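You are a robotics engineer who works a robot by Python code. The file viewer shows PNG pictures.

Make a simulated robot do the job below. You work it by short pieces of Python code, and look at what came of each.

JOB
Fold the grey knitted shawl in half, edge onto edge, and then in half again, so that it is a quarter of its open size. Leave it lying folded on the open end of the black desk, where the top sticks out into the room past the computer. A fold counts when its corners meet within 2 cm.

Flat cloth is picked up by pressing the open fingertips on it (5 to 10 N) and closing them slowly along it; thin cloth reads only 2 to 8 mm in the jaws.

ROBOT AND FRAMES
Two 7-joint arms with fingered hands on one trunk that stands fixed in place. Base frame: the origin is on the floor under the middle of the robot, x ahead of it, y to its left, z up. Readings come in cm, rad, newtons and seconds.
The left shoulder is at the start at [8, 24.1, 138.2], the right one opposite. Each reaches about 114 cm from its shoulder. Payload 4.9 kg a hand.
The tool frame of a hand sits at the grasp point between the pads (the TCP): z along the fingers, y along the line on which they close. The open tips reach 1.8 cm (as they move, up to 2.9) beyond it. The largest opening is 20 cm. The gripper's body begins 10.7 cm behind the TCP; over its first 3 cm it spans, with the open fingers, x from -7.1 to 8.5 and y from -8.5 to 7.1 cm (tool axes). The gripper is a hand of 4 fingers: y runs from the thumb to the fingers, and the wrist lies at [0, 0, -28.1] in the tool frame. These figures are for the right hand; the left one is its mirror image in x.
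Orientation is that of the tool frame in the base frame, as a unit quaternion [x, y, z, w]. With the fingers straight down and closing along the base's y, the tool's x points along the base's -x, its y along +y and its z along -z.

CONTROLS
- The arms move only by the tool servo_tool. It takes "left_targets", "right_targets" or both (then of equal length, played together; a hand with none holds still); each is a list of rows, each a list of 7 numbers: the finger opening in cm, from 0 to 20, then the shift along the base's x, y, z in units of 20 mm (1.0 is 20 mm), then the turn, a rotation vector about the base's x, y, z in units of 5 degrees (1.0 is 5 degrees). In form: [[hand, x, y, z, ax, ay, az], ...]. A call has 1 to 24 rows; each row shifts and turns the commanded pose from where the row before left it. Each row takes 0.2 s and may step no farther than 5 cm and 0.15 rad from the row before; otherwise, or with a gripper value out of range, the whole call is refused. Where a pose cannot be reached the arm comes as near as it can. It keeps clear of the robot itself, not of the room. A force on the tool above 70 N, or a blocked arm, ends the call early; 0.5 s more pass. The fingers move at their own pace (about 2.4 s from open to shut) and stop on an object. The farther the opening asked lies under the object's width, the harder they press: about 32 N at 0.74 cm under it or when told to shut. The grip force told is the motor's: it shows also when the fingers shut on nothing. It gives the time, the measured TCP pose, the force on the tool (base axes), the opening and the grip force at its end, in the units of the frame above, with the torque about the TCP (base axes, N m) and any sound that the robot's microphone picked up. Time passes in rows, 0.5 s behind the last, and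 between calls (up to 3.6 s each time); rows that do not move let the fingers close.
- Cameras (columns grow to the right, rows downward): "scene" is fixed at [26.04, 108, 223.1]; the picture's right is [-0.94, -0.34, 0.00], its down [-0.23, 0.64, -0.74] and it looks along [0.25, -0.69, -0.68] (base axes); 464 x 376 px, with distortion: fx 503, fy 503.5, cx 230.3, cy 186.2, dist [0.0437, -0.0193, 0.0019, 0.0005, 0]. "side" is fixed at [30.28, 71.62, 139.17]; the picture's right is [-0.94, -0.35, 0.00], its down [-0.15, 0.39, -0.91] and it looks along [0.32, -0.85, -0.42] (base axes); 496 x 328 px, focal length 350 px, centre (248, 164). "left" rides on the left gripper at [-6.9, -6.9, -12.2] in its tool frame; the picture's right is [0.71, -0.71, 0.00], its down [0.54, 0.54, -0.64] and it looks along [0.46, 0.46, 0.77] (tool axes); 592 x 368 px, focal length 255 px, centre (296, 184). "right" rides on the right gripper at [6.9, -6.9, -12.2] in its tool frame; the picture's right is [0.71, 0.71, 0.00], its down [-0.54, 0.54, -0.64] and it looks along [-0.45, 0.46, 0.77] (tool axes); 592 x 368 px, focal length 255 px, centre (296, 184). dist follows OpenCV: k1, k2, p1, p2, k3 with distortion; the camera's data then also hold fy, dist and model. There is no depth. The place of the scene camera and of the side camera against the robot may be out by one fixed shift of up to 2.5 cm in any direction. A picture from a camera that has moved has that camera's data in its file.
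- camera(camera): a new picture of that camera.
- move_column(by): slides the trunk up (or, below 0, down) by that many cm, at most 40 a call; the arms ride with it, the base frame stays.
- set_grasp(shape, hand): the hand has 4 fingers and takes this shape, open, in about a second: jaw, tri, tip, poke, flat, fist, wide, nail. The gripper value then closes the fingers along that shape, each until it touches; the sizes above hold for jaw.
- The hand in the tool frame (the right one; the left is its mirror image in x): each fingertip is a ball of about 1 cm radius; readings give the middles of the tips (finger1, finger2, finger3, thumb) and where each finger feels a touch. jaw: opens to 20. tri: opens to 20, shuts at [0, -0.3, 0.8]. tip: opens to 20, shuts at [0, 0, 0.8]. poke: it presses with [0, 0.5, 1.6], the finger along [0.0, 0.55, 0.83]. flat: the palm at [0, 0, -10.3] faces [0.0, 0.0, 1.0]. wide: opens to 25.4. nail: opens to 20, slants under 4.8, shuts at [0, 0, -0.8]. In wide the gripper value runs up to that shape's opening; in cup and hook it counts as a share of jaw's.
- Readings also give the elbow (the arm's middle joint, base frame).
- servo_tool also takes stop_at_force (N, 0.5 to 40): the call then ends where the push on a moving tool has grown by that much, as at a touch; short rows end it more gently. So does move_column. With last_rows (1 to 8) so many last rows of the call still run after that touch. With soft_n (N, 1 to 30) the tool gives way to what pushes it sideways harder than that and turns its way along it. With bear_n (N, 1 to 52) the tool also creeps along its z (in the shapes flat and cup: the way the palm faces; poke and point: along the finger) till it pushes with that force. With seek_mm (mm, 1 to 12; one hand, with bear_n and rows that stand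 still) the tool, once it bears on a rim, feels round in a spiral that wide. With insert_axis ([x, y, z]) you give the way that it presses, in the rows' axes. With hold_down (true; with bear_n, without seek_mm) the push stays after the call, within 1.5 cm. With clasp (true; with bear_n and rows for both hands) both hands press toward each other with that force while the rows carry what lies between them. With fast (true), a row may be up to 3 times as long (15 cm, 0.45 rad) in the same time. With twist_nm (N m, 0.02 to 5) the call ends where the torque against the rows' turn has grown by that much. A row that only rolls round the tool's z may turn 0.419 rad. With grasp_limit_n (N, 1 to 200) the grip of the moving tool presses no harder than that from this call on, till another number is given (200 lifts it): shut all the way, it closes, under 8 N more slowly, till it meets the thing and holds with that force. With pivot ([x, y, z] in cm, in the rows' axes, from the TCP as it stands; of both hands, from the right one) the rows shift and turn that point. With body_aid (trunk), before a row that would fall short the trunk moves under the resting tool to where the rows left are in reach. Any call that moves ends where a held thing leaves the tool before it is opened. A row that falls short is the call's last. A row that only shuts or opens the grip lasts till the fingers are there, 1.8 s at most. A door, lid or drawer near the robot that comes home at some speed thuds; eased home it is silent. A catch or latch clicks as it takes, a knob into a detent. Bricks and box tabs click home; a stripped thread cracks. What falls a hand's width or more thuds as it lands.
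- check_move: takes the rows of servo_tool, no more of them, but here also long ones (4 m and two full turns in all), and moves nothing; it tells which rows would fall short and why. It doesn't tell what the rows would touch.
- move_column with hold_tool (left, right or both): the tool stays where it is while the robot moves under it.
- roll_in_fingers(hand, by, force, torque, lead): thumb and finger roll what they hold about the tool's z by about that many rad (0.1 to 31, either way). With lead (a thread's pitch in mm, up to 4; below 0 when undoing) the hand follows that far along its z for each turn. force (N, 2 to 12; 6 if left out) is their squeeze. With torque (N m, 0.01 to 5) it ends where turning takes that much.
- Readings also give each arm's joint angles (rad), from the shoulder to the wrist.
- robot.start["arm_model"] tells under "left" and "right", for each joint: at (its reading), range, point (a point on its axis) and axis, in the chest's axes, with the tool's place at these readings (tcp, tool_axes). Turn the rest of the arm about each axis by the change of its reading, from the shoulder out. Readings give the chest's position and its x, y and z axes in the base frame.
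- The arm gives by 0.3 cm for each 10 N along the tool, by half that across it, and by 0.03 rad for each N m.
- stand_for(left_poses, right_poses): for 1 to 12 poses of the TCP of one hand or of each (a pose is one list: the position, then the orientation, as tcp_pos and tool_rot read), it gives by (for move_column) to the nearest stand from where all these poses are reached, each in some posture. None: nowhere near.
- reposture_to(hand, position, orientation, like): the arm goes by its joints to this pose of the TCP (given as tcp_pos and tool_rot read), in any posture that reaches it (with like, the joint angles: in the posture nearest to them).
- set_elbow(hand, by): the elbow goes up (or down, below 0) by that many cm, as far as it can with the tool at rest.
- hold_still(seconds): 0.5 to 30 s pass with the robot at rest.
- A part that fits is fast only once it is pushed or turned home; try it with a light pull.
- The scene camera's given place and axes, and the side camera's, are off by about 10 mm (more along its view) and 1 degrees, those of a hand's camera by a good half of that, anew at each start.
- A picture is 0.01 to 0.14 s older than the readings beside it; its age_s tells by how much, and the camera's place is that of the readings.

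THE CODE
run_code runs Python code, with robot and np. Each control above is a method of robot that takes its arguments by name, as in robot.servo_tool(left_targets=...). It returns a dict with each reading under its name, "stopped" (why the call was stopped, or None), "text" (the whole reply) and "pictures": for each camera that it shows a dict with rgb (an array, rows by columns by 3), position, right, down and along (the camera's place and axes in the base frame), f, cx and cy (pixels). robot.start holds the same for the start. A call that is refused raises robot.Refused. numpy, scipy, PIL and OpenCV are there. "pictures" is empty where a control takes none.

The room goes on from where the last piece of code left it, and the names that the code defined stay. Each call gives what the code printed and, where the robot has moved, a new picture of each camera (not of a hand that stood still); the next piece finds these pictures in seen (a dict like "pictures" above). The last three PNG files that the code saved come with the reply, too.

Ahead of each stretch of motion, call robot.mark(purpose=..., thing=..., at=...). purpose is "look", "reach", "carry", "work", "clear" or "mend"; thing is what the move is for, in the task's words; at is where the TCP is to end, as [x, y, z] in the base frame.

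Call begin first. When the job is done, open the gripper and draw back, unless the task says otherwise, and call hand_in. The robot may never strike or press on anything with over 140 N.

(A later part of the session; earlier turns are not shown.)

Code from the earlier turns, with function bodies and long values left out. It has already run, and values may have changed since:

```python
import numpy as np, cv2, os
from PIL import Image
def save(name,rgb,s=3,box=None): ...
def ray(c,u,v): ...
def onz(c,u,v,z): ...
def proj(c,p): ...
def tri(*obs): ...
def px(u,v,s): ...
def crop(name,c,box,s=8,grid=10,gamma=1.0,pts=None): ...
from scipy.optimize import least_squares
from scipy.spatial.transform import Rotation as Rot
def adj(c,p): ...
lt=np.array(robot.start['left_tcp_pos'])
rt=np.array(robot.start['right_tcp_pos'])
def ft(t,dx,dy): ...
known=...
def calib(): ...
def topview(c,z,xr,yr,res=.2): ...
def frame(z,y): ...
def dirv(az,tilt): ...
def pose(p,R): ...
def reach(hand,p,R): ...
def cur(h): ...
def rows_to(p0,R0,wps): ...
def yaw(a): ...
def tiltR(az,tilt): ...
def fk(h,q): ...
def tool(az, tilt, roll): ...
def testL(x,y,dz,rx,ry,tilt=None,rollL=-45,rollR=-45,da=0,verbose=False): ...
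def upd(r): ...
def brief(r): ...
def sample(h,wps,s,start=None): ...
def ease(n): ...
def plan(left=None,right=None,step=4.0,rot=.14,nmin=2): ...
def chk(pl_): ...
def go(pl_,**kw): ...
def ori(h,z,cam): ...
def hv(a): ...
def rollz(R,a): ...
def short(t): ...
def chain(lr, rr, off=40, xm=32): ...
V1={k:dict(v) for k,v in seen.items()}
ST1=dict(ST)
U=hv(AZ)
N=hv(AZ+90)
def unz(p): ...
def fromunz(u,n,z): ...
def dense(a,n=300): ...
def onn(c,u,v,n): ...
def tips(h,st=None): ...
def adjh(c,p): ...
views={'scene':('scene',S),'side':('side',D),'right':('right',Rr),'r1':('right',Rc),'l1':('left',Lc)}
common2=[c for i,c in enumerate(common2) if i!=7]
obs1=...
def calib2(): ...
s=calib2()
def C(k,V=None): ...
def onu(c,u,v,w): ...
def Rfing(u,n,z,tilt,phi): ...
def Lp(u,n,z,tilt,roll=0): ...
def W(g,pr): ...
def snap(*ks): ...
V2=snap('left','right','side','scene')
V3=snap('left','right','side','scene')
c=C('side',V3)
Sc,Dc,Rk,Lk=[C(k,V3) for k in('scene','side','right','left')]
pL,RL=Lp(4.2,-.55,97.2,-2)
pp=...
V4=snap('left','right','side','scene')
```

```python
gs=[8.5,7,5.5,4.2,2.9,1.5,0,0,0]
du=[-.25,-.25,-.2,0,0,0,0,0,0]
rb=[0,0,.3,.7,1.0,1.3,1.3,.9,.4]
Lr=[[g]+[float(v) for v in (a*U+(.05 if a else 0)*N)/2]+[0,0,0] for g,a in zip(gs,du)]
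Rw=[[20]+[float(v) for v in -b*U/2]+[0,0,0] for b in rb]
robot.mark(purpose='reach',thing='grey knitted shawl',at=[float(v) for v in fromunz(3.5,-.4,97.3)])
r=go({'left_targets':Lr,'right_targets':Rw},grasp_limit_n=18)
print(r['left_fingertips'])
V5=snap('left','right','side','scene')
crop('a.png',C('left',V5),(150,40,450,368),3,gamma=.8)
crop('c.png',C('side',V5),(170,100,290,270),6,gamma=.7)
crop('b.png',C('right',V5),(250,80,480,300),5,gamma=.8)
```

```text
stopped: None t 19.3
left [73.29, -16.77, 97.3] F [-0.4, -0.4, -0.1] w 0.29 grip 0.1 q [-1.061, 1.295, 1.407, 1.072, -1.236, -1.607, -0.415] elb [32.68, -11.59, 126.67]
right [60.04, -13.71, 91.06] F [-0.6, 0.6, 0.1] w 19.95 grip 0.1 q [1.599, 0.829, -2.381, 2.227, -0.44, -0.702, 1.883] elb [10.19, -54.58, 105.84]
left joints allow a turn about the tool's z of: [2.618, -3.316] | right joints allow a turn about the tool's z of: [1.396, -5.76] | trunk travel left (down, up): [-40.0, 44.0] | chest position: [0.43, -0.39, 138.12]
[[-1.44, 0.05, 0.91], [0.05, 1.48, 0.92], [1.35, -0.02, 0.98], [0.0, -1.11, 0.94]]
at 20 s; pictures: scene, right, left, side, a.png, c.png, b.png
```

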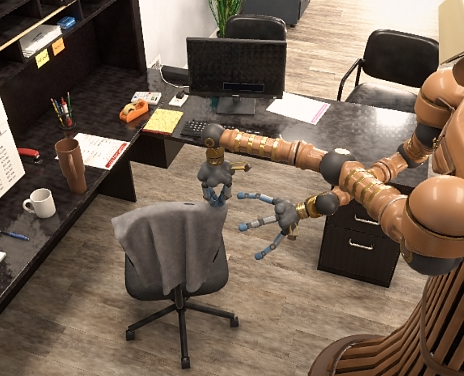

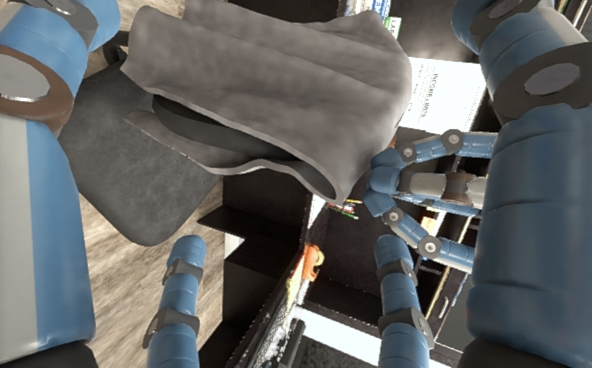

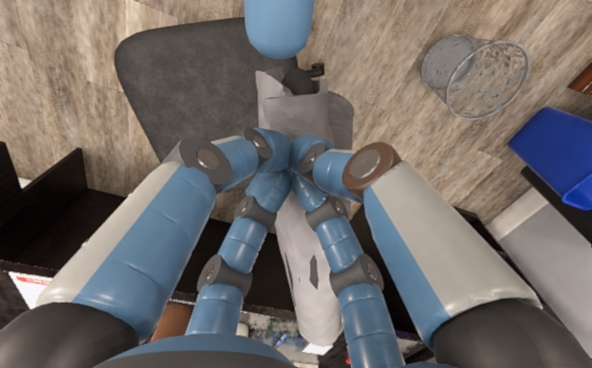

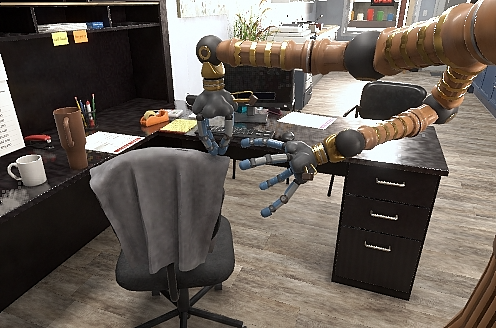

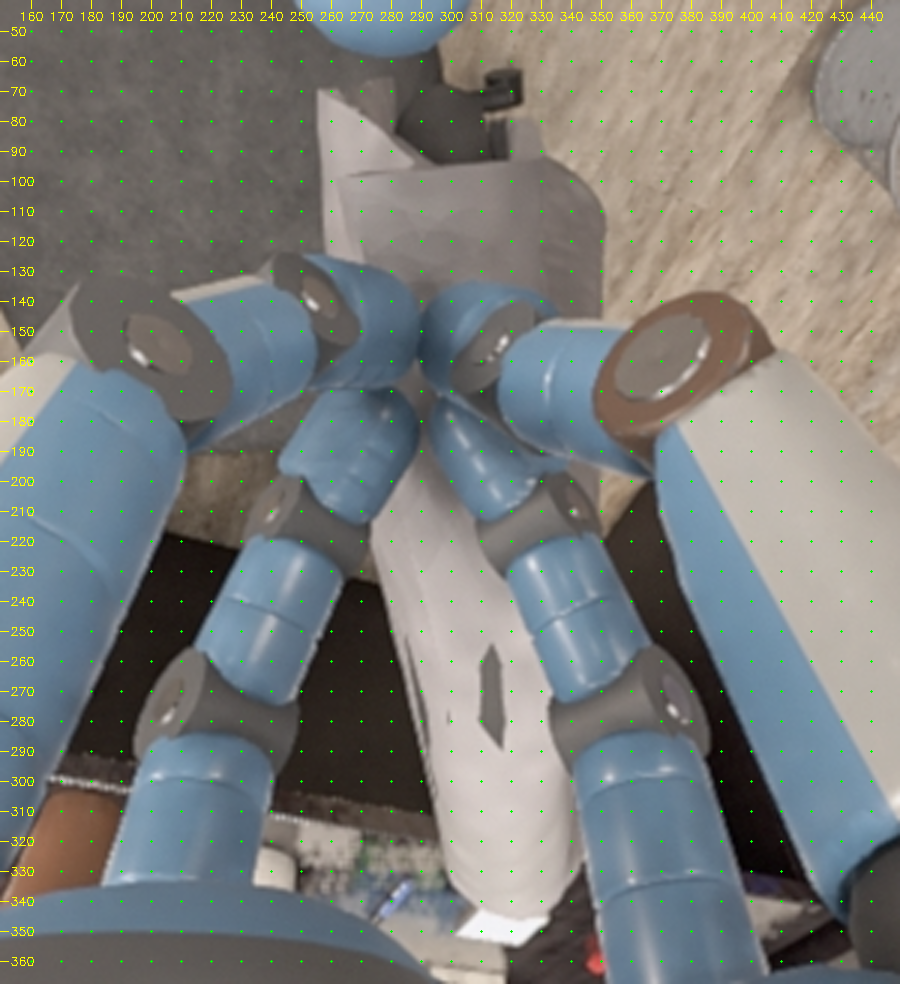

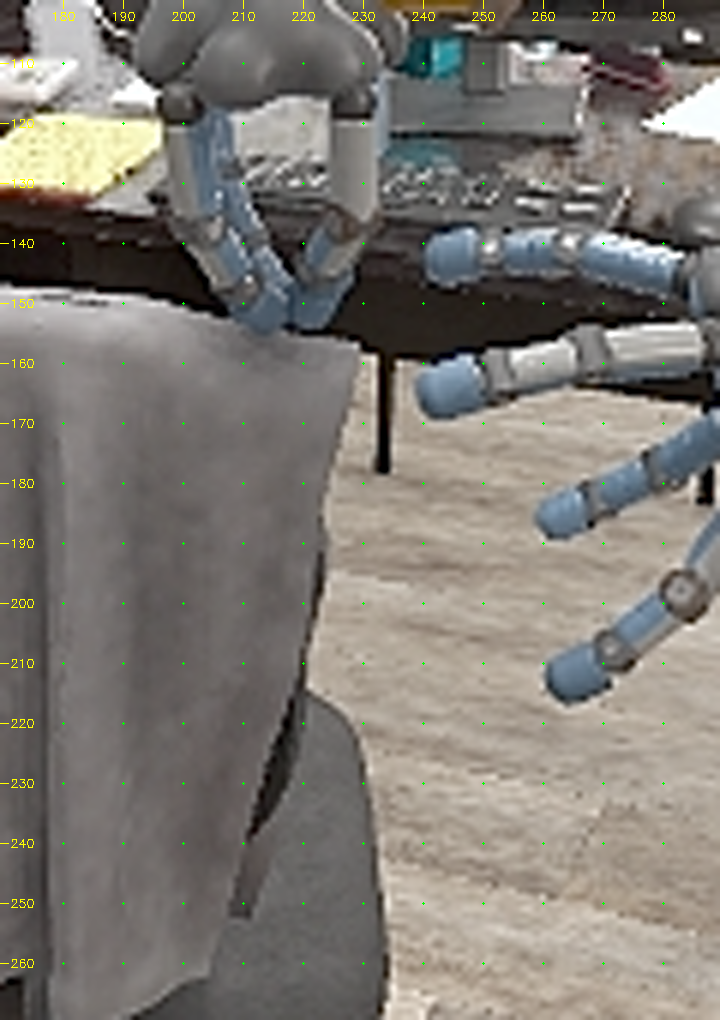

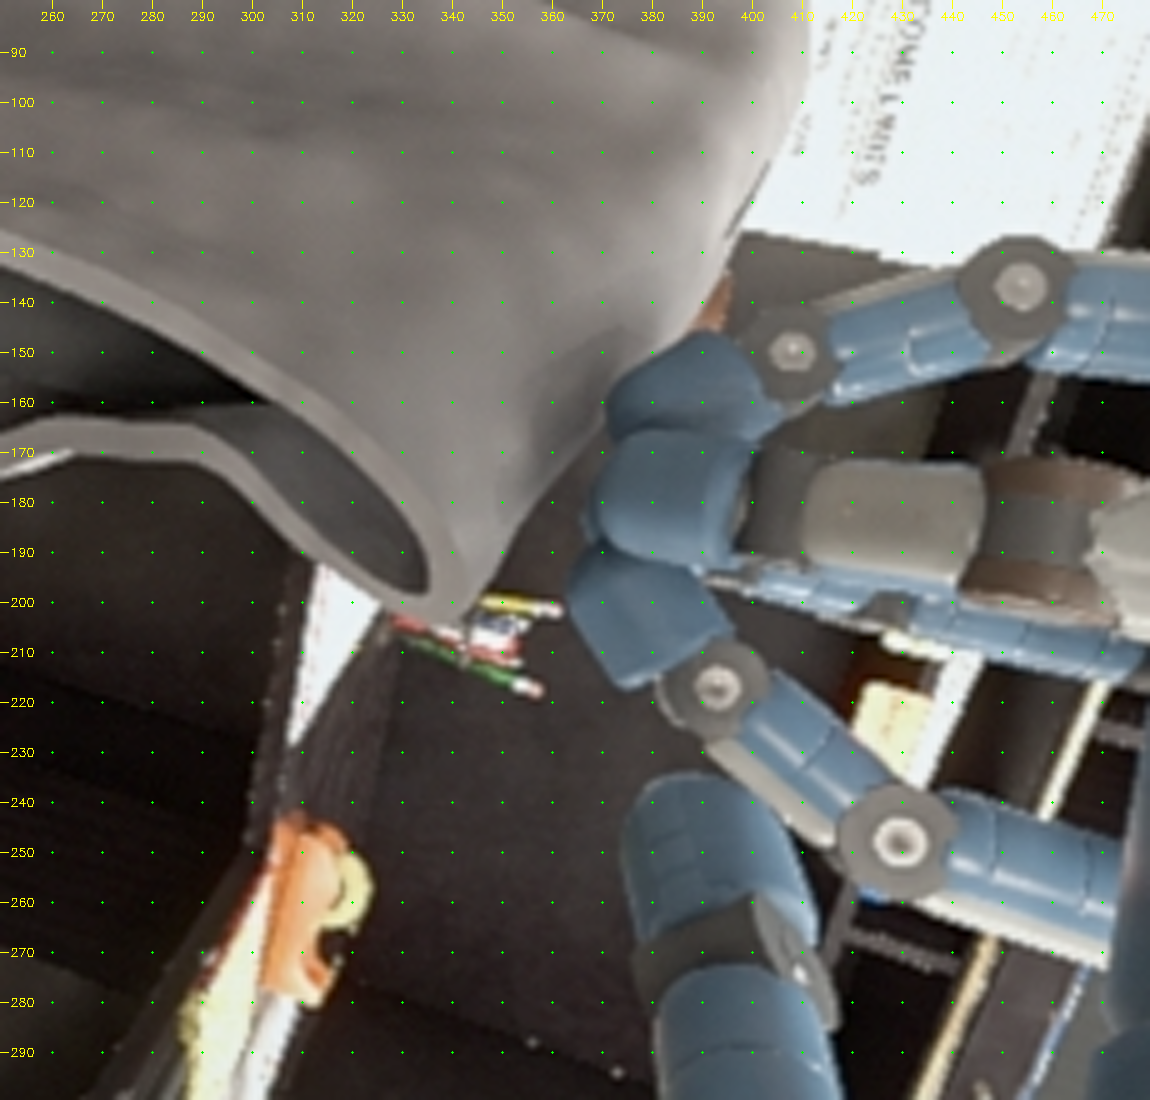

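```python
crop('a.png',C('right',V5),(100,40,400,220),5,gamma=.8)
crop('b.png',C('scene',V5),(190,185,270,295),10,gamma=.8)
crop('c.png',C('side',V5),(185,140,245,275),10,gamma=.7)
print(r['text'])
```

```text
t: 19.3
left_tcp_pos: [73.29, -16.77, 97.3]
left_tool_rot: [0.841, 0.54, -0.018, -0.004]
left_ft_force: [-0.4, -0.4, -0.1]
left_wrist_torque: [-0.03, -0.04, 0.01]
left_gripper_width: 0.29
left_finger_force: 0.1
left_shape: jaw
left_fingertips: [[-1.44, 0.05, 0.91], [0.05, 1.48, 0.92], [1.35, -0.02, 0.98], [0.0, -1.11, 0.94]]
left_joint angles: [-1.061, 1.295, 1.407, 1.072, -1.236, -1.607, -0.415]
left_elbow: [32.68, -11.59, 126.67]
right_tcp_pos: [60.04, -13.71, 91.06]
right_tool_rot: [0.699, 0.444, 0.548, 0.12]
right_ft_force: [-0.6, 0.6, 0.1]
right_wrist_torque: [0.01, 0.05, 0.0]
right_gripper_width: 19.95
right_finger_force: 0.1
right_shape: jaw
right_fingertips: [[10.87, -0.04, 0.85], [-0.05, 11.06, 0.8], [-10.91, 0.06, 0.7], [-0.04, -10.95, 0.81]]
right_joint angles: [1.599, 0.829, -2.381, 2.227, -0.44, -0.702, 1.883]
right_elbow: [10.19, -54.58, 105.84]
left joints allow a turn about the tool's z of: [2.618, -3.316]
right joints allow a turn about the tool's z of: [1.396, -5.76]
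trunk travel left (down, up): [-40.0, 44.0]
chest position: [0.43, -0.39, 138.12]
chest axes: [[1.0, 0.0, -0.0034], [0.0, 1.0, 0.0027], [0.0034, -0.0027, 1.0]]
at 20 s; pictures: a.png, b.png, c.png
```

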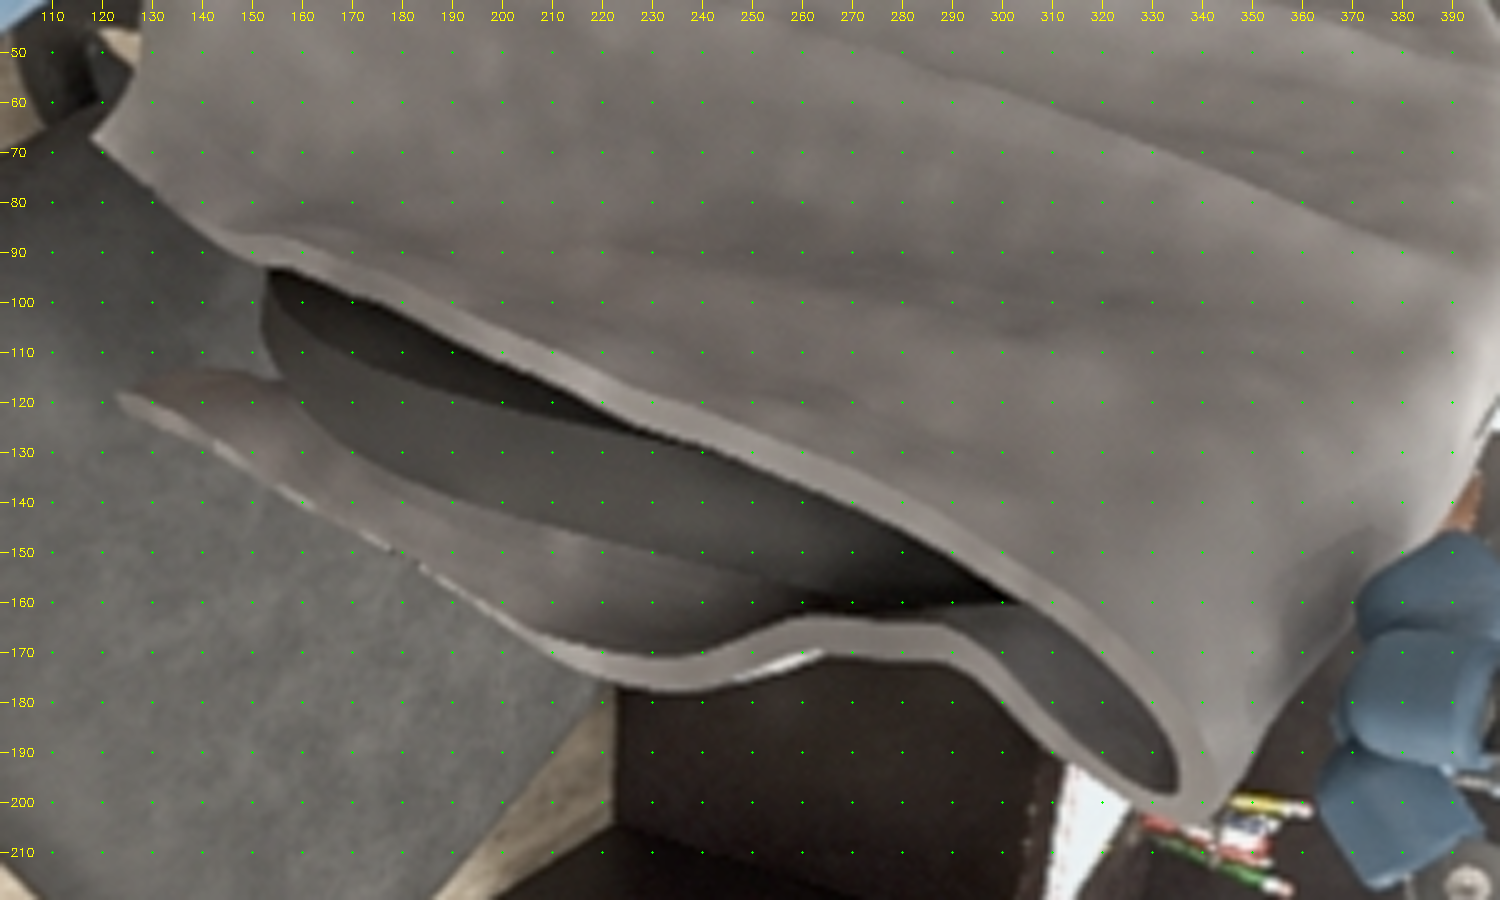

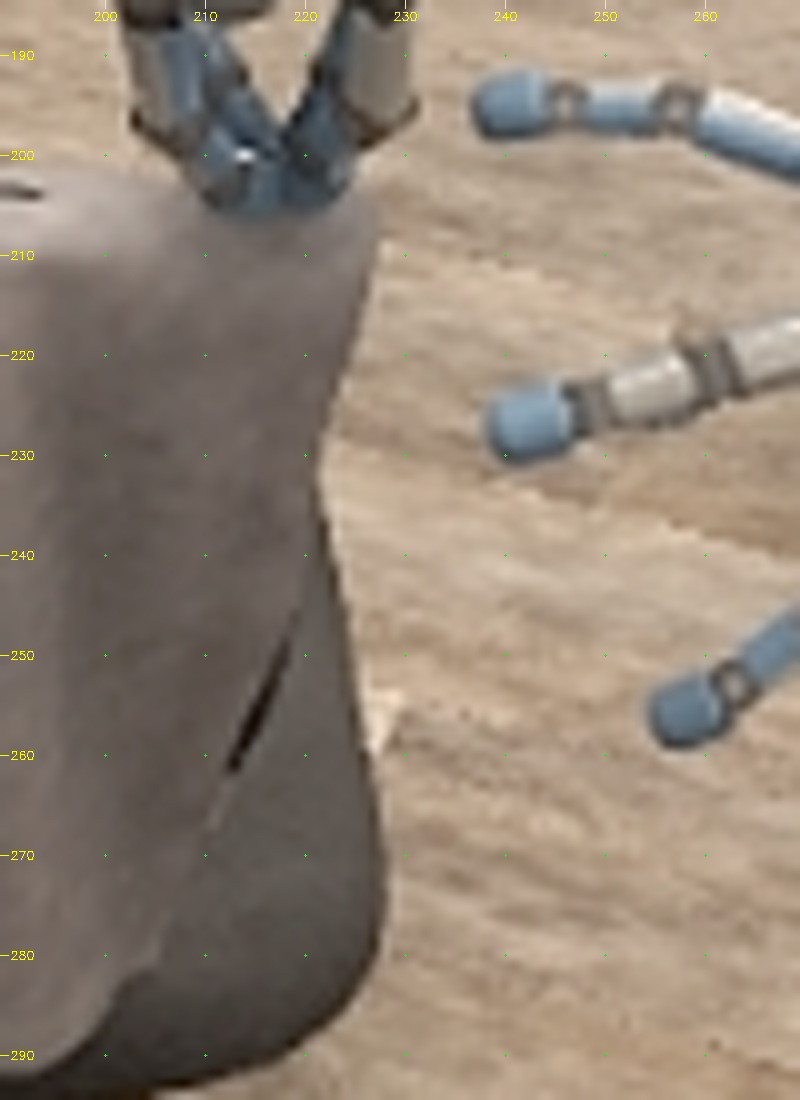

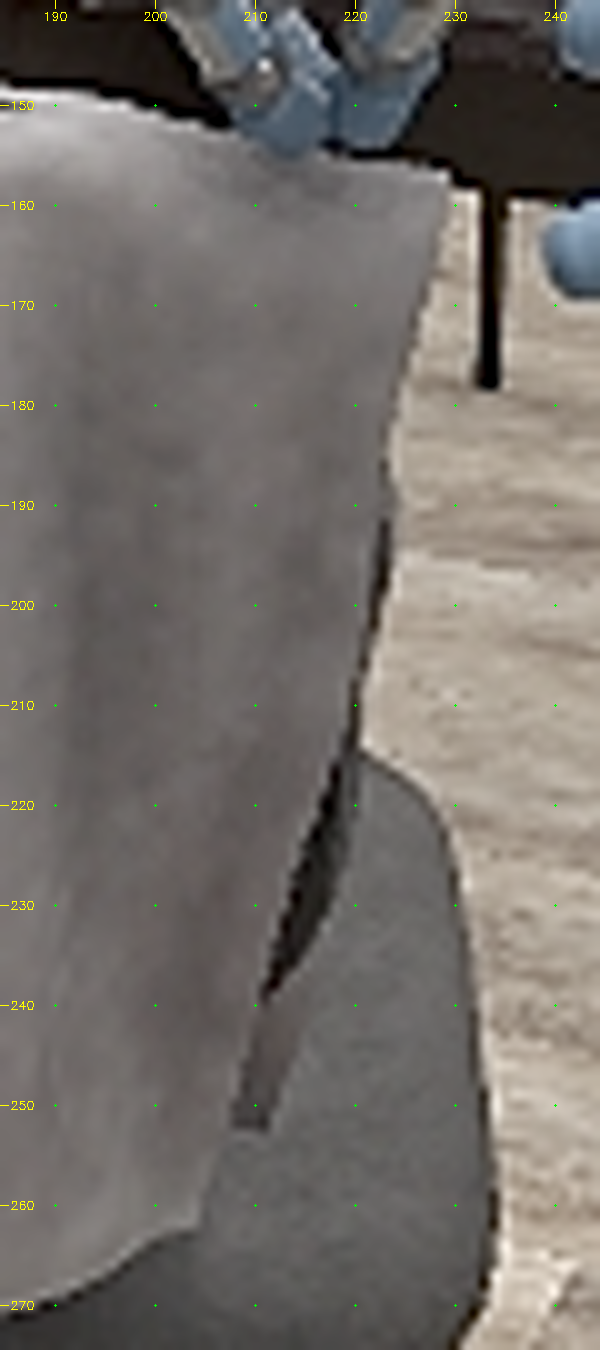

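```python
Sc,Dc,Rk,Lk=[C(k,V5) for k in('scene','side','right','left')]
for nm,o in [('back',[(Dc,204.3,262),(Sc,205,280.5),(Rk,118.5,67)]),('front',[(Dc,211.3,252.7),(Rk,123,119)]),('apex',[(Dc,229.5,156.7),(Rk,343,202),(Lk,275,97)]),('apex2',[(Dc,229.5,156.7),(Sc,227.3,204)])]:
    p,e=tri(*o);print(nm,unz(p),e)
print([onn(Dc,u,v,-.6) for u,v in[(229.5,156.7),(220,155.3),(206,152.5),(195,149.5),(185,148)]])
print([onn(Dc,u,v,.5) for u,v in[(227,170),(224,180),(223,190)]])
for u,v in [(262,98),(275,97),(300,95),(320,93),(335,95),(351,110),(256,70),(281,66)]:print((u,v),[unz(onz(Lk,u,v,z)) for z in(93.5,91,88)])
print([onn(Rk,u,v,.3) for u,v in[(300,161),(260,162),(200,141),(160,120)]])
crop('a.png',Lk,(235,50,365,150),9,gamma=.9)
```

```text
back [ 8.72  5.23 57.3 ] [0.17, 0.52, 0.65]
front [ 7.08 -2.47 55.  ] [0.2, 0.2]
apex [-0.38 -1.35 93.2 ] [0.36, 0.4, 0.7]
apex2 [ 0.03 -2.25 92.9 ] [0.04, 0.04]
[array([-0.06, -0.6 , 93.62]), array([ 2.84, -0.6 , 94.07]), array([ 7.09, -0.6 , 94.97]), array([10.4 , -0.6 , 95.93]), array([13.41, -0.6 , 96.4 ])]
[array([ 0.72,  0.5 , 89.61]), array([ 1.73,  0.5 , 86.12]), array([ 2.13,  0.5 , 82.54])]
(262, 98) [array([-1.06, -2.43, 93.5 ]), array([-0.2 , -2.75, 91.  ]), array([ 0.83, -3.13, 88.  ])]
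(275, 97) [array([-1.14, -1.6 , 93.5 ]), array([-0.29, -1.8 , 91.  ]), array([ 0.73, -2.03, 88.  ])]
(300, 95) [array([-1.29, -0.03, 93.5 ]), array([-0.46,  0.02, 91.  ]), array([ 0.53,  0.08, 88.  ])]
(320, 93) [array([-1.43,  1.22, 93.5 ]), array([-0.63,  1.46, 91.  ]), array([ 0.33,  1.76, 88.  ])]
(335, 95) [array([-1.33,  2.17, 93.5 ]), array([-0.5 ,  2.56, 91.  ]), array([ 0.48,  3.03, 88.  ])]
(351, 110) [array([-0.37,  3.31, 93.5 ]), array([ 0.6 ,  3.89, 91.  ]), array([ 1.76,  4.57, 88.  ])]
(256, 70) [array([-2.72, -2.68, 93.5 ]), array([-2.12, -3.03, 91.  ]), array([-1.39, -3.46, 88.  ])]
(281, 66) [array([-2.97, -1.19, 93.5 ]), array([-2.4 , -1.32, 91.  ]), array([-1.72, -1.47, 88.  ])]
[array([ 3.05,  0.3 , 87.57]), array([ 1.19,  0.3 , 83.55]), array([ 2.41,  0.3 , 74.56]), array([ 5.04,  0.3 , 65.68])]
at 20 s; pictures: a.png
```

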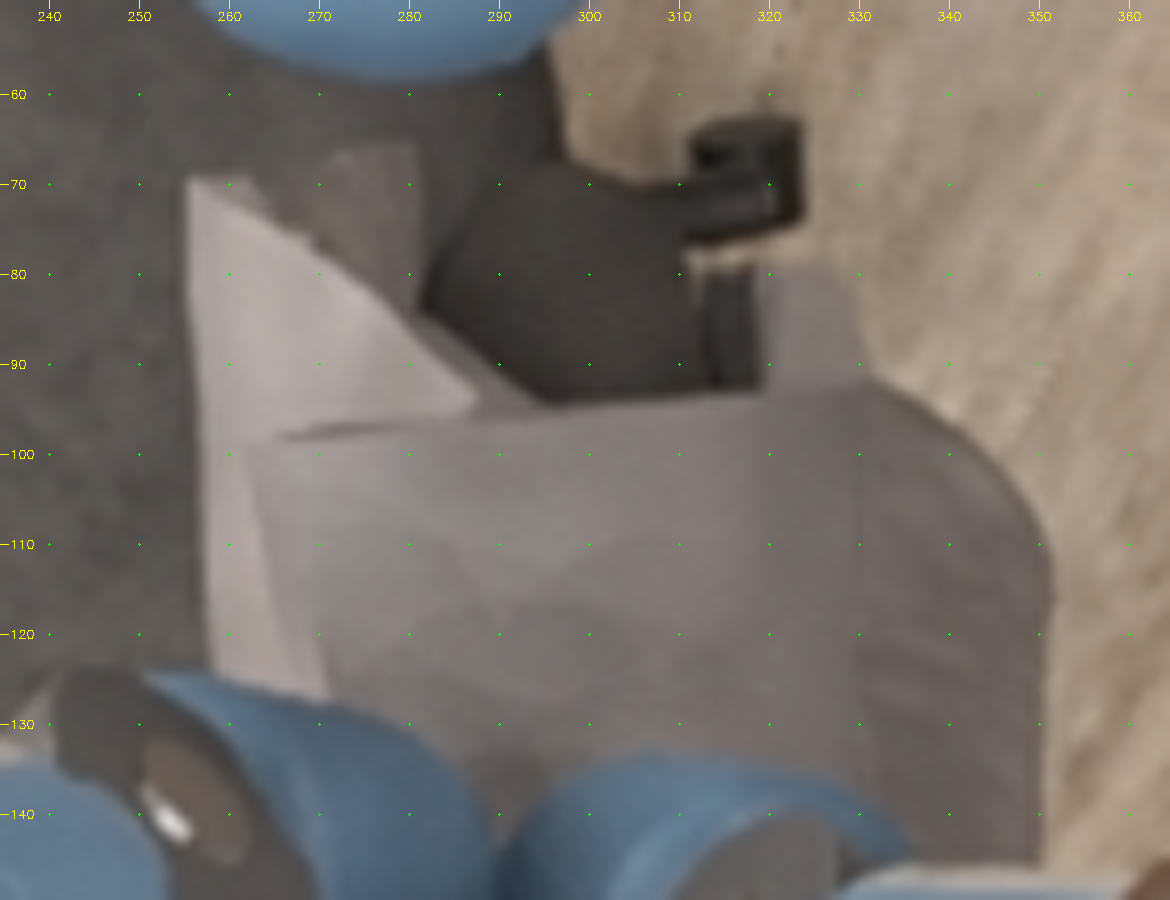

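```python
er=np.array([(123,119),(143,128),(165,142),(185,154),(205,167),(220,173),(235,174.5),(250,170),(265,166),(280,167.5),(292,170),(302,179),(315,191),(327,199),(335,201.5),(339,197),(338,188),(331,177),(320,166),(305,156),(290,147),(270,138),(250,130),(225,122),(200,109),(180,100),(160,90),(148,89),(135,80),(118.5,67)])
im=cv2.resize(Lk['rgb'][50:130,240:350],None,fx=11,fy=11,interpolation=cv2.INTER_CUBIC)
for i,(u,v) in enumerate(er):
    if i<4 or i>23:continue
    o,d=ray(Rk,u,v);ts=np.arange(18,45,.25);pp=o+np.outer(ts,d);uv=proj(Lk,pp)
    q=((uv-[240,50]+.5)*11).astype(np.int32);col=(255,0,0) if i<15 else (0,0,255)
    cv2.polylines(im,[q],False,col,1)
    j=np.argmin(np.abs(uv[:,0]-(250+(i*7)%90)));cv2.putText(im,str(i),tuple(int(a) for a in q[j]),0,.6,col,2)
    print(i,[tuple(onn(Rk,u,v,n)[[0,2]].round(1)) for n in(-4,-2,0,2)])
Image.fromarray(im).save('a.png')
```

```text
4 [(np.float64(2.7), np.float64(74.0)), (np.float64(0.6), np.float64(76.1)), (np.float64(-1.6), np.float64(78.2)), (np.float64(-3.7), np.float64(80.4))]
5 [(np.float64(2.3), np.float64(76.6)), (np.float64(0.2), np.float64(78.5)), (np.float64(-1.9), np.float64(80.4)), (np.float64(-3.9), np.float64(82.2))]
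6 [(np.float64(2.8), np.float64(78.6)), (np.float64(0.6), np.float64(80.3)), (np.float64(-1.5), np.float64(82.0)), (np.float64(-3.6), np.float64(83.6))]
7 [(np.float64(4.4), np.float64(80.0)), (np.float64(2.1), np.float64(81.5)), (np.float64(-0.2), np.float64(83.0)), (np.float64(-2.5), np.float64(84.6))]
8 [(np.float64(6.0), np.float64(81.4)), (np.float64(3.5), np.float64(82.8)), (np.float64(1.1), np.float64(84.2)), (np.float64(-1.4), np.float64(85.6))]
9 [(np.float64(6.4), np.float64(83.4)), (np.float64(3.9), np.float64(84.6)), (np.float64(1.5), np.float64(85.8)), (np.float64(-1.0), np.float64(87.0))]
10 [(np.float64(6.5), np.float64(85.2)), (np.float64(4.0), np.float64(86.2)), (np.float64(1.5), np.float64(87.2)), (np.float64(-1.0), np.float64(88.3))]
11 [(np.float64(5.2), np.float64(87.1)), (np.float64(2.8), np.float64(87.9)), (np.float64(0.5), np.float64(88.8)), (np.float64(-1.9), np.float64(89.6))]
12 [(np.float64(3.6), np.float64(89.4)), (np.float64(1.4), np.float64(90.0)), (np.float64(-0.8), np.float64(90.6)), (np.float64(-3.0), np.float64(91.2))]
13 [(np.float64(2.8), np.float64(91.1)), (np.float64(0.7), np.float64(91.6)), (np.float64(-1.5), np.float64(92.0)), (np.float64(-3.6), np.float64(92.5))]
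14 [(np.float64(2.7), np.float64(92.1)), (np.float64(0.6), np.float64(92.5)), (np.float64(-1.5), np.float64(92.8)), (np.float64(-3.6), np.float64(93.2))]
15 [(np.float64(3.7), np.float64(92.4)), (np.float64(1.5), np.float64(92.7)), (np.float64(-0.8), np.float64(93.0)), (np.float64(-3.0), np.float64(93.3))]
16 [(np.float64(5.2), np.float64(91.8)), (np.float64(2.9), np.float64(92.2)), (np.float64(0.5), np.float64(92.6)), (np.float64(-1.9), np.float64(93.0))]
17 [(np.float64(7.0), np.float64(90.4)), (np.float64(4.5), np.float64(91.0)), (np.float64(1.9), np.float64(91.5)), (np.float64(-0.6), np.float64(92.0))]
18 [(np.float64(8.8), np.float64(88.4)), (np.float64(6.1), np.float64(89.1)), (np.float64(3.4), np.float64(89.8)), (np.float64(0.7), np.float64(90.5))]
19 [(np.float64(10.4), np.float64(85.6)), (np.float64(7.5), np.float64(86.6)), (np.float64(4.6), np.float64(87.6)), (np.float64(1.8), np.float64(88.6))]
20 [(np.float64(11.8), np.float64(82.7)), (np.float64(8.8), np.float64(83.9)), (np.float64(5.8), np.float64(85.2)), (np.float64(2.8), np.float64(86.5))]
21 [(np.float64(13.2), np.float64(78.6)), (np.float64(10.0), np.float64(80.3)), (np.float64(6.9), np.float64(82.0)), (np.float64(3.7), np.float64(83.6))]
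22 [(np.float64(14.3), np.float64(74.3)), (np.float64(11.0), np.float64(76.4)), (np.float64(7.8), np.float64(78.5)), (np.float64(4.5), np.float64(80.6))]
23 [(np.float64(15.2), np.float64(68.8)), (np.float64(11.9), np.float64(71.4)), (np.float64(8.5), np.float64(74.1)), (np.float64(5.2), np.float64(76.7))]
at 20 s; pictures: a.png
```

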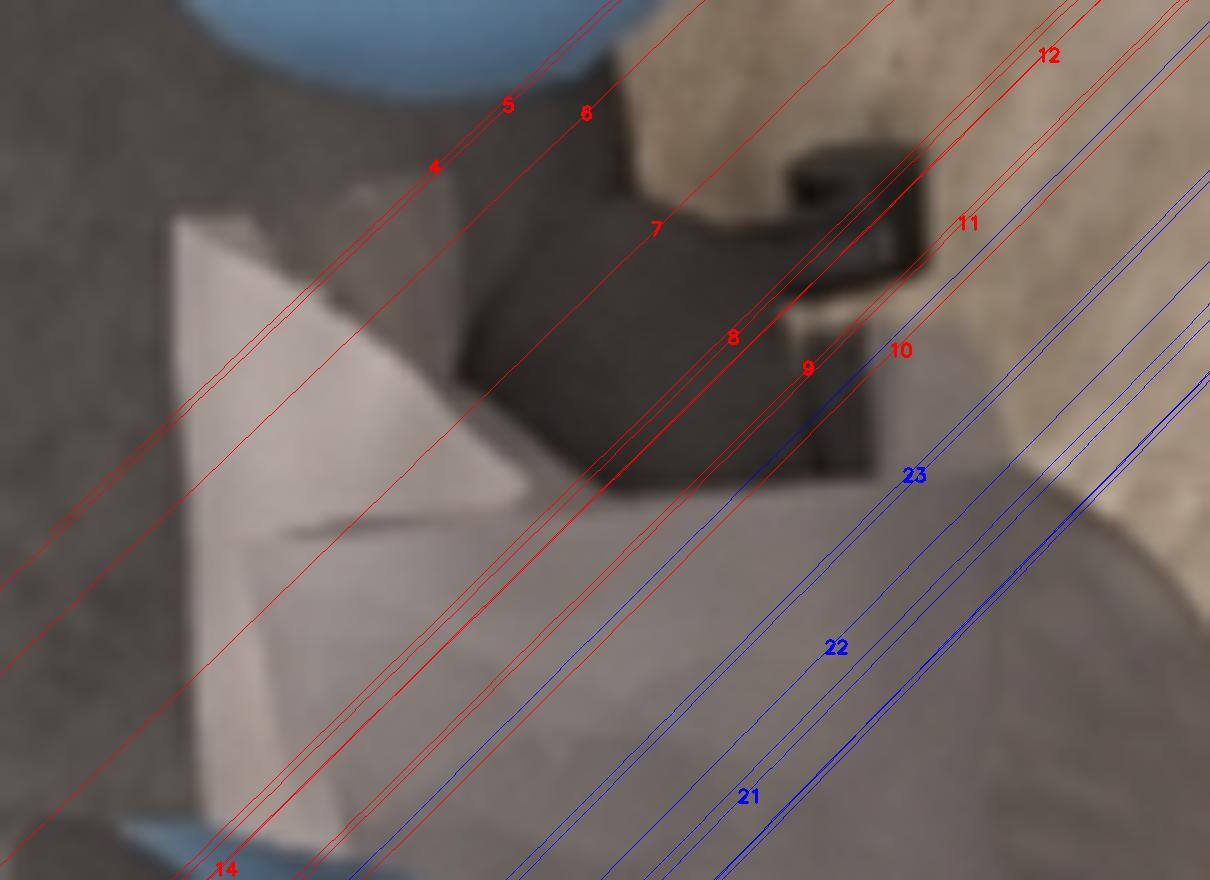

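```python
def tipsV(h,pos,quat,ft,dr,dz):
    f=np.array(ft,float);e=f*[1,1,0];e/=np.linalg.norm(e,axis=1)[:,None]
    return np.array(pos)+Rot.from_quat(quat).apply(f+dr*e-[0,0,dz])
def own(c,h):
    # tool pose from the nominal camera pose
    sx=1 if h=='right' else -1
    Bt=np.array([[.7071,.7071*sx,0],[-.5417*sx,.5417,-.6428],[-.4545*sx,.4545,.766]]).T
    B=np.stack([c['right'],c['down'],c['along']],1);R=Rot.from_matrix(B@Bt.T)
    return np.array(c['position'])-R.apply([6.9*sx,-6.9,-12.2]),R.as_quat()
def ftn(h,w):
    r_=w/2+1;sx=1 if h=='right' else -1
    return [[sx*r_,0,.8],[0,r_,.8],[-sx*r_,0,.8],[0,-r_,.8]]
near=[('left',V1['left'],'left',V1['left'],13.9,{1:(218,228),2:(365.5,227.5)}),('left',V4['left'],'left',V4['left'],9.86,{1:(233,216),2:(351,216)}),
('right',V1['right'],'right',V1['right'],19.85,{2:(189.5,249),1:(389.5,249)}),
('left',V2['left'],'right',V2['right'],19.8,{1:(258.5,55.5)}),('left',V3['left'],'right',V3['right'],19.8,{2:(278,17)}),
('right',V4['right'],'left',V4['left'],9.86,{2:(388,149),3:(381,220),0:(356,286)})]
print(own(V1['left'],'left'),ST1['left_tcp_pos'])
def calib3():
    x0=np.r_[s.x,.4,.2]
    def res(x):
        Pm={'scene':x[:6],'side':x[6:12],'right':x[12:18],'left':x[18:24]};zd,dz,dr=x[24:27];dr2,dz2=x[-2:]
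        Cs={k:(adj if n in('scene','side') else adjh)(c,Pm[n]) for k,(n,c) in views.items()}
        r=[]
        for cn,c,h,hc,w,o in near:
            T=tipsV(h,*own(hc,h),ftn(h,w),dr2,dz2);q=proj(adjh(c,Pm[cn]),T)
            for i,uv in o.items():r+=list((q[i]-uv)/1.5)
        for k,p,uv in known:
            t=lt if p[1]>0 else rt;e=(p-t)*[1,1,0];e/=np.linalg.norm(e)
            r+=list((proj(Cs[k],p+[0,0,dz]+dr*e)-uv)/.6)
        for k,o in obs1.items():
            for h,l in o.items():
                T=tipsV(h,ST1[h+'_tcp_pos'],ST1[h+'_tool_rot'],ST1[h+'_fingertips'],dr,dz)
                for t,uv in zip(T,l):
                    if uv is not None:r+=list((proj(Cs[k],t)-uv)/.7)
        for i,(t,o) in enumerate(common2):
            p=x[27+3*i:30+3*i]
            for k,uv in o.items():r+=list((proj(Cs[k],p)-uv)/(.7 if i<12 else 1.5))
            if t=='desk':r.append((p[2]-zd)/.1)
            if t=='floor':r.append(p[2]/.5)
        r+=list(x[:3]/2.5)+list(x[3:6]/1)+list(x[6:9]/2.5)+list(x[9:12]/1)+list((x[:3]-x[6:9])/1.4)+list(x[12:15]/.4)+list(x[15:18]/.5)+list(x[18:21]/.4)+list(x[21:24]/.5)+[(dz-.3)/.4,dr/.5]
        return np.array(r)
    return least_squares(res,x0,loss='soft_l1')
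s3=calib3();print(s3.x[:24].reshape(4,6),s3.x[24:27],s3.x[-2:]);print(s3.fun[:24].round(1),np.abs(s3.fun).max(),np.sqrt((s3.fun**2).mean()))
CAL={'scene':s3.x[:6].copy(),'side':s3.x[6:12].copy(),'right':s3.x[12:18].copy(),'left':s3.x[18:24].copy()};ZD=s3.x[24]
Sc,Dc,Rk,Lk=[C(k,V5) for k in('scene','side','right','left')]
le=dense(np.array([(258,70),(270,77),(280,86),(289,92.5),(285,95),(275,96.5),(267,98)]));le2=dense(np.array([(267,98),(280,97),(300,95),(320,93),(330,92)]))
for i,(u,v) in enumerate(er):
    if i<4 or i>21:continue
    o,d=ray(Rk,u,v);ts=np.arange(18,45,.05);pp=o+np.outer(ts,d);uv=proj(Lk,pp);cv=le if i<14 else le2
    dd=np.linalg.norm(uv[:,None]-cv[None],axis=2).min(1);j=dd.argmin();print(i,unz(pp[j]),uv[j],round(dd[j],1),'side px',proj(Dc,pp[j]))
```

```text
(array([ 64.98, -18.66, 107.03]), array([0.84, 0.53, 0.13, 0.03])) [64.9, -18.76, 107.01]
[[ 0.41 -0.21 -2.88 -1.23 -0.26 -0.79]
 [ 0.54  0.66 -2.26 -0.07  0.26 -0.25]
 [ 0.19 -0.1   1.16 -0.33  0.72 -0.1 ]
 [ 0.16  0.24 -0.2   0.57  0.43 -0.25]] [75.93  0.11  0.24] [ 0.31 -0.04]
[-0.   0.2  0.   0.9  0.3 -0.1 -0.6  0.2  0.1  0.1  0.3 -0.1  0.1  0.2  0.6 -0.3  0.   0.2 -1.7 -0.9  0.5  0.2  0.2 -0.5] 3.5733534577997452 0.6624469664942769
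4 [ 3.   -4.74 73.84] [261.03  71.79] 0.0 side px [222.23 204.81]
5 [ 2.28 -4.39 76.82] [260.88  71.76] 0.1 side px [224.07 197.8 ]
6 [ 1.9  -3.61 79.43] [265.16  74.26] 0.1 side px [224.85 192.18]
7 [ 2.05 -2.4  81.61] [274.64  81.26] 0.1 side px [224.   188.17]
8 [ 2.2  -1.37 83.61] [283.61  88.6 ] 0.0 side px [223.16 184.26]
9 [ 2.05 -0.94 85.58] [287.42  93.44] 0.0 side px [223.39 179.44]
10 [ 1.64 -0.55 87.19] [291.34  94.73] 3.3 side px [224.47 175.49]
11 [ 0.93 -0.83 88.6 ] [287.82  91.59] 0.0 side px [226.69 171.07]
12 [ 0.87 -1.97 90.11] [272.82  96.83] 0.1 side px [226.99 165.17]
13 [ 0.46 -2.26 91.57] [267.2   97.84] 0.1 side px [228.25 160.59]
14 [ 0.16 -2.02 92.48] [269.32  97.9 ] 0.1 side px [229.13 158.27]
15 [-0.03 -1.1  92.83] [282.37  96.99] 0.2 side px [229.57 158.42]
16 [-0.11  0.06 92.61] [299.62  95.03] 0.1 side px [229.64 160.61]
17 [ 0.03  1.04 91.79] [313.3   93.49] 0.2 side px [229.03 164.4 ]
18 [ 0.37  1.76 90.56] [321.54  92.83] 0.0 side px [227.88 169.05]
19 [ 0.9   2.13 88.85] [323.87  92.7 ] 0.1 side px [226.19 174.59]
20 [ 1.44  2.42 87.06] [324.76  92.43] 0.1 side px [224.5 180.2]
21 [ 2.31  2.4  84.44] [321.37  92.88] 0.0 side px [221.89 187.66]
at 20 s; pictures: none, as the robot has not moved
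```

```python
pL,RL=Lp(4.1,-.3,97.4,-2)
p_,R_=Rfing(1.8,-.3,90.3,68,90)
robot.mark(purpose='mend',thing='grey knitted shawl',at=[float(v) for v in p_])
r=go(plan(left=[W(9,Lp(3.6,-.35,98.0,-2)),W(10.5,Lp(3.9,-.3,98.0,-2)),W(10.5,Lp(4.1,-.3,97.8,-2))],right=[W(20,Rfing(-3.8,-.5,92,68,90)),W(20,Rfing(-1.5,-.3,90.3,68,90)),(20,p_,R_)],step=1.6))
print(unz(tips('right')[1]))
V6=snap('left','right','side')
crop('a.png',C('left',V6),(200,20,400,200),5,gamma=.8)
crop('b.png',C('right',V6),(300,150,480,330),5,gamma=.8)
```

```text
stopped: None t 23.1
left [74.01, -16.23, 97.86] F [0.6, 0.3, -0.2] w 10.54 grip 0.0 q [-1.045, 1.3, 1.398, 1.058, -1.236, -1.614, -0.426] elb [33.31, -11.35, 126.75]
right [65.65, -11.23, 83.54] F [-0.5, -0.5, -0.2] w 19.95 grip 0.0 q [1.484, 0.686, -2.292, 1.953, -0.524, -0.595, 1.932] elb [13.53, -49.93, 101.9]
left joints allow a turn about the tool's z of: [2.618, -3.316] | right joints allow a turn about the tool's z of: [1.571, -5.934] | trunk travel left (down, up): [-40.0, 44.0] | chest position: [0.53, -0.3, 138.2]
[ 1.67 -0.48 90.48]
at 23 s; pictures: scene, right, left, side, a.png, b.png
```

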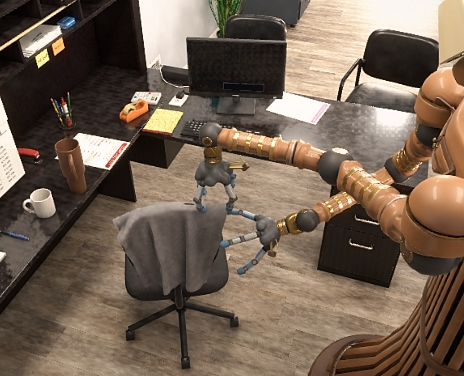

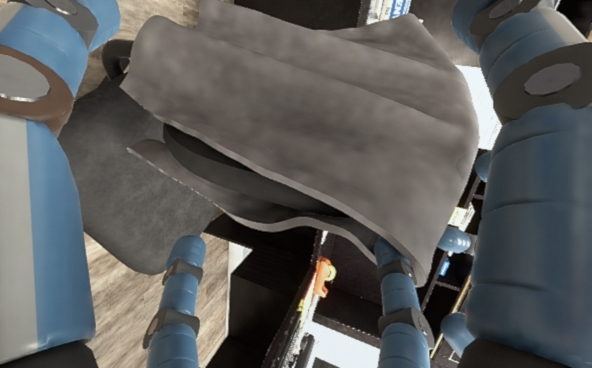

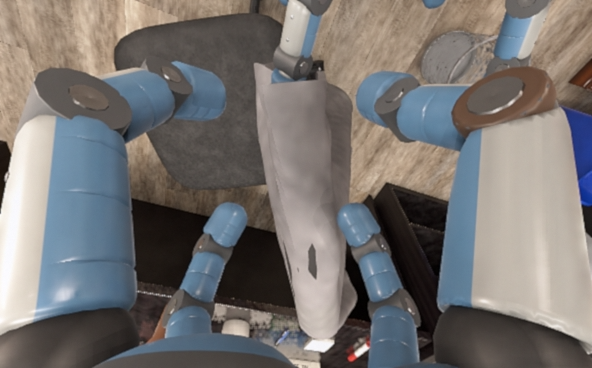

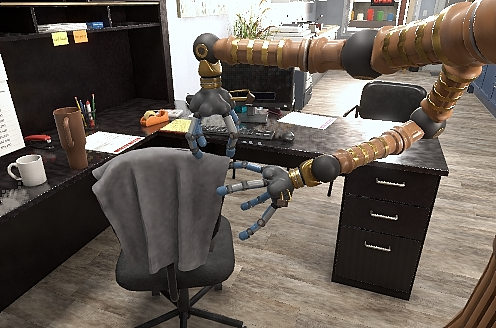

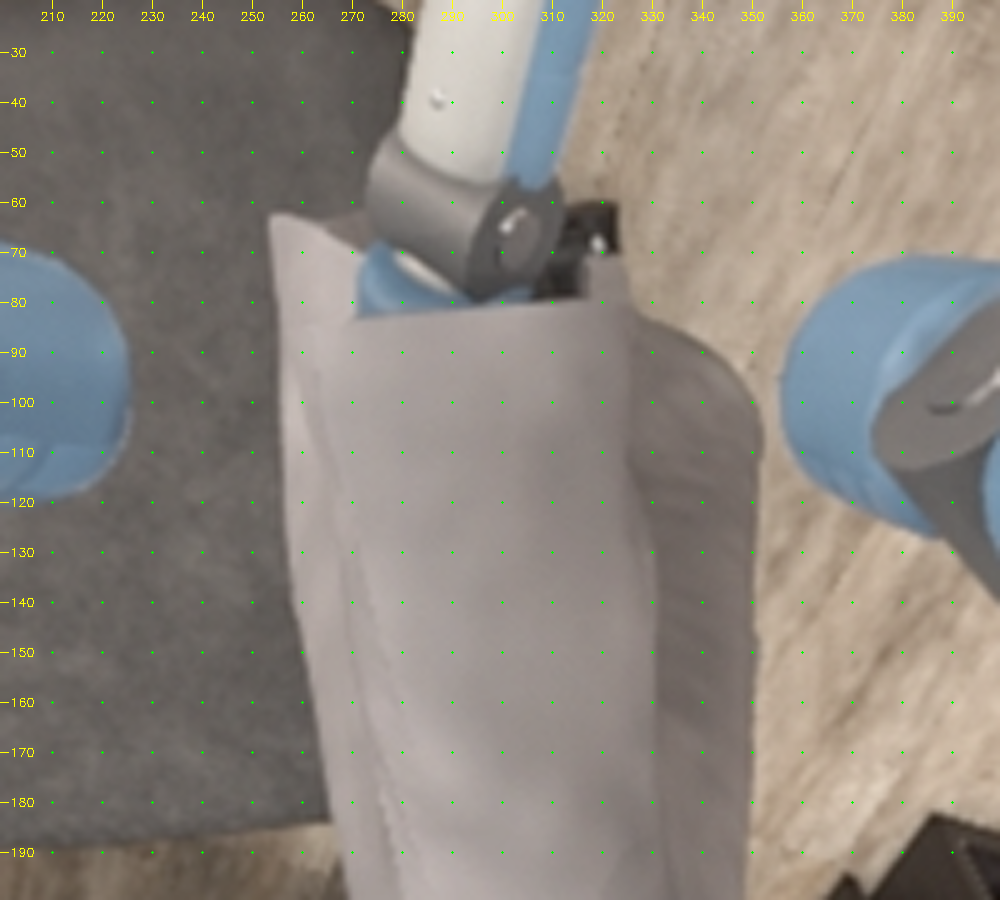

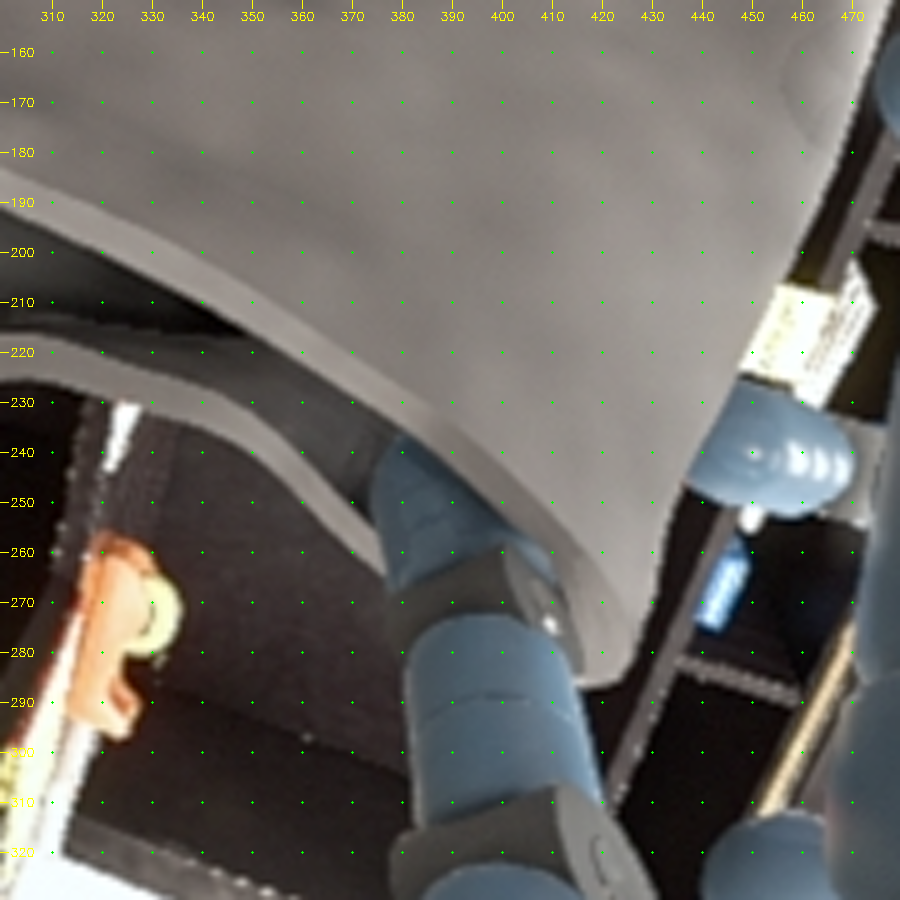

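```python
wp=[W(20,Rfing(1.9,-1.2,91.6,68,87)),W(20,Rfing(1.9,-1.0,95.2,68,72)),W(20,Rfing(1.7,-.5,98.7,68,55))]
robot.mark(purpose='mend',thing='grey knitted shawl',at=[float(v) for v in wp[-1][1]])
r=go(plan(left=[W(10.5,Lp(4.1,-.3,97.3,-2))],right=wp,step=2.0,rot=.12))
print(unz(tips('right')[1]),[unz(t) for t in tips('left')])
V6=snap('left','right','side','scene')
crop('a.png',C('left',V6),(180,20,400,260),4,gamma=.8)
crop('b.png',C('side',V6),(180,120,270,275),8,gamma=.7)
save('c.png',V6['right']['rgb'],2)
```

```text
stopped: None t 25.6
left [74.18, -16.62, 97.21] F [0.3, -0.1, -0.3] w 10.54 grip 0.0 q [-1.051, 1.292, 1.398, 1.065, -1.225, -1.6, -0.426] elb [33.11, -11.4, 126.47]
right [66.72, -17.15, 89.06] F [-0.6, -0.6, -0.8] w 19.95 grip 0.1 q [1.312, 1.028, -2.272, 2.072, -0.513, -0.696, 1.651] elb [20.49, -59.11, 112.73]
left joints allow a turn about the tool's z of: [2.618, -3.316] | right joints allow a turn about the tool's z of: [2.443, -5.411] | trunk travel left (down, up): [-40.0, 44.0] | chest position: [0.65, -0.37, 138.17]
[ 1.85 -0.55 98.65] [array([-0.18, -5.  , 96.58]), array([ 8.61, -5.05, 96.36]), array([ 8.64,  3.74, 96.28]), array([-0.16,  3.83, 96.5 ])]
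at 26 s; pictures: scene, right, left, side, a.png, b.png, c.png
```

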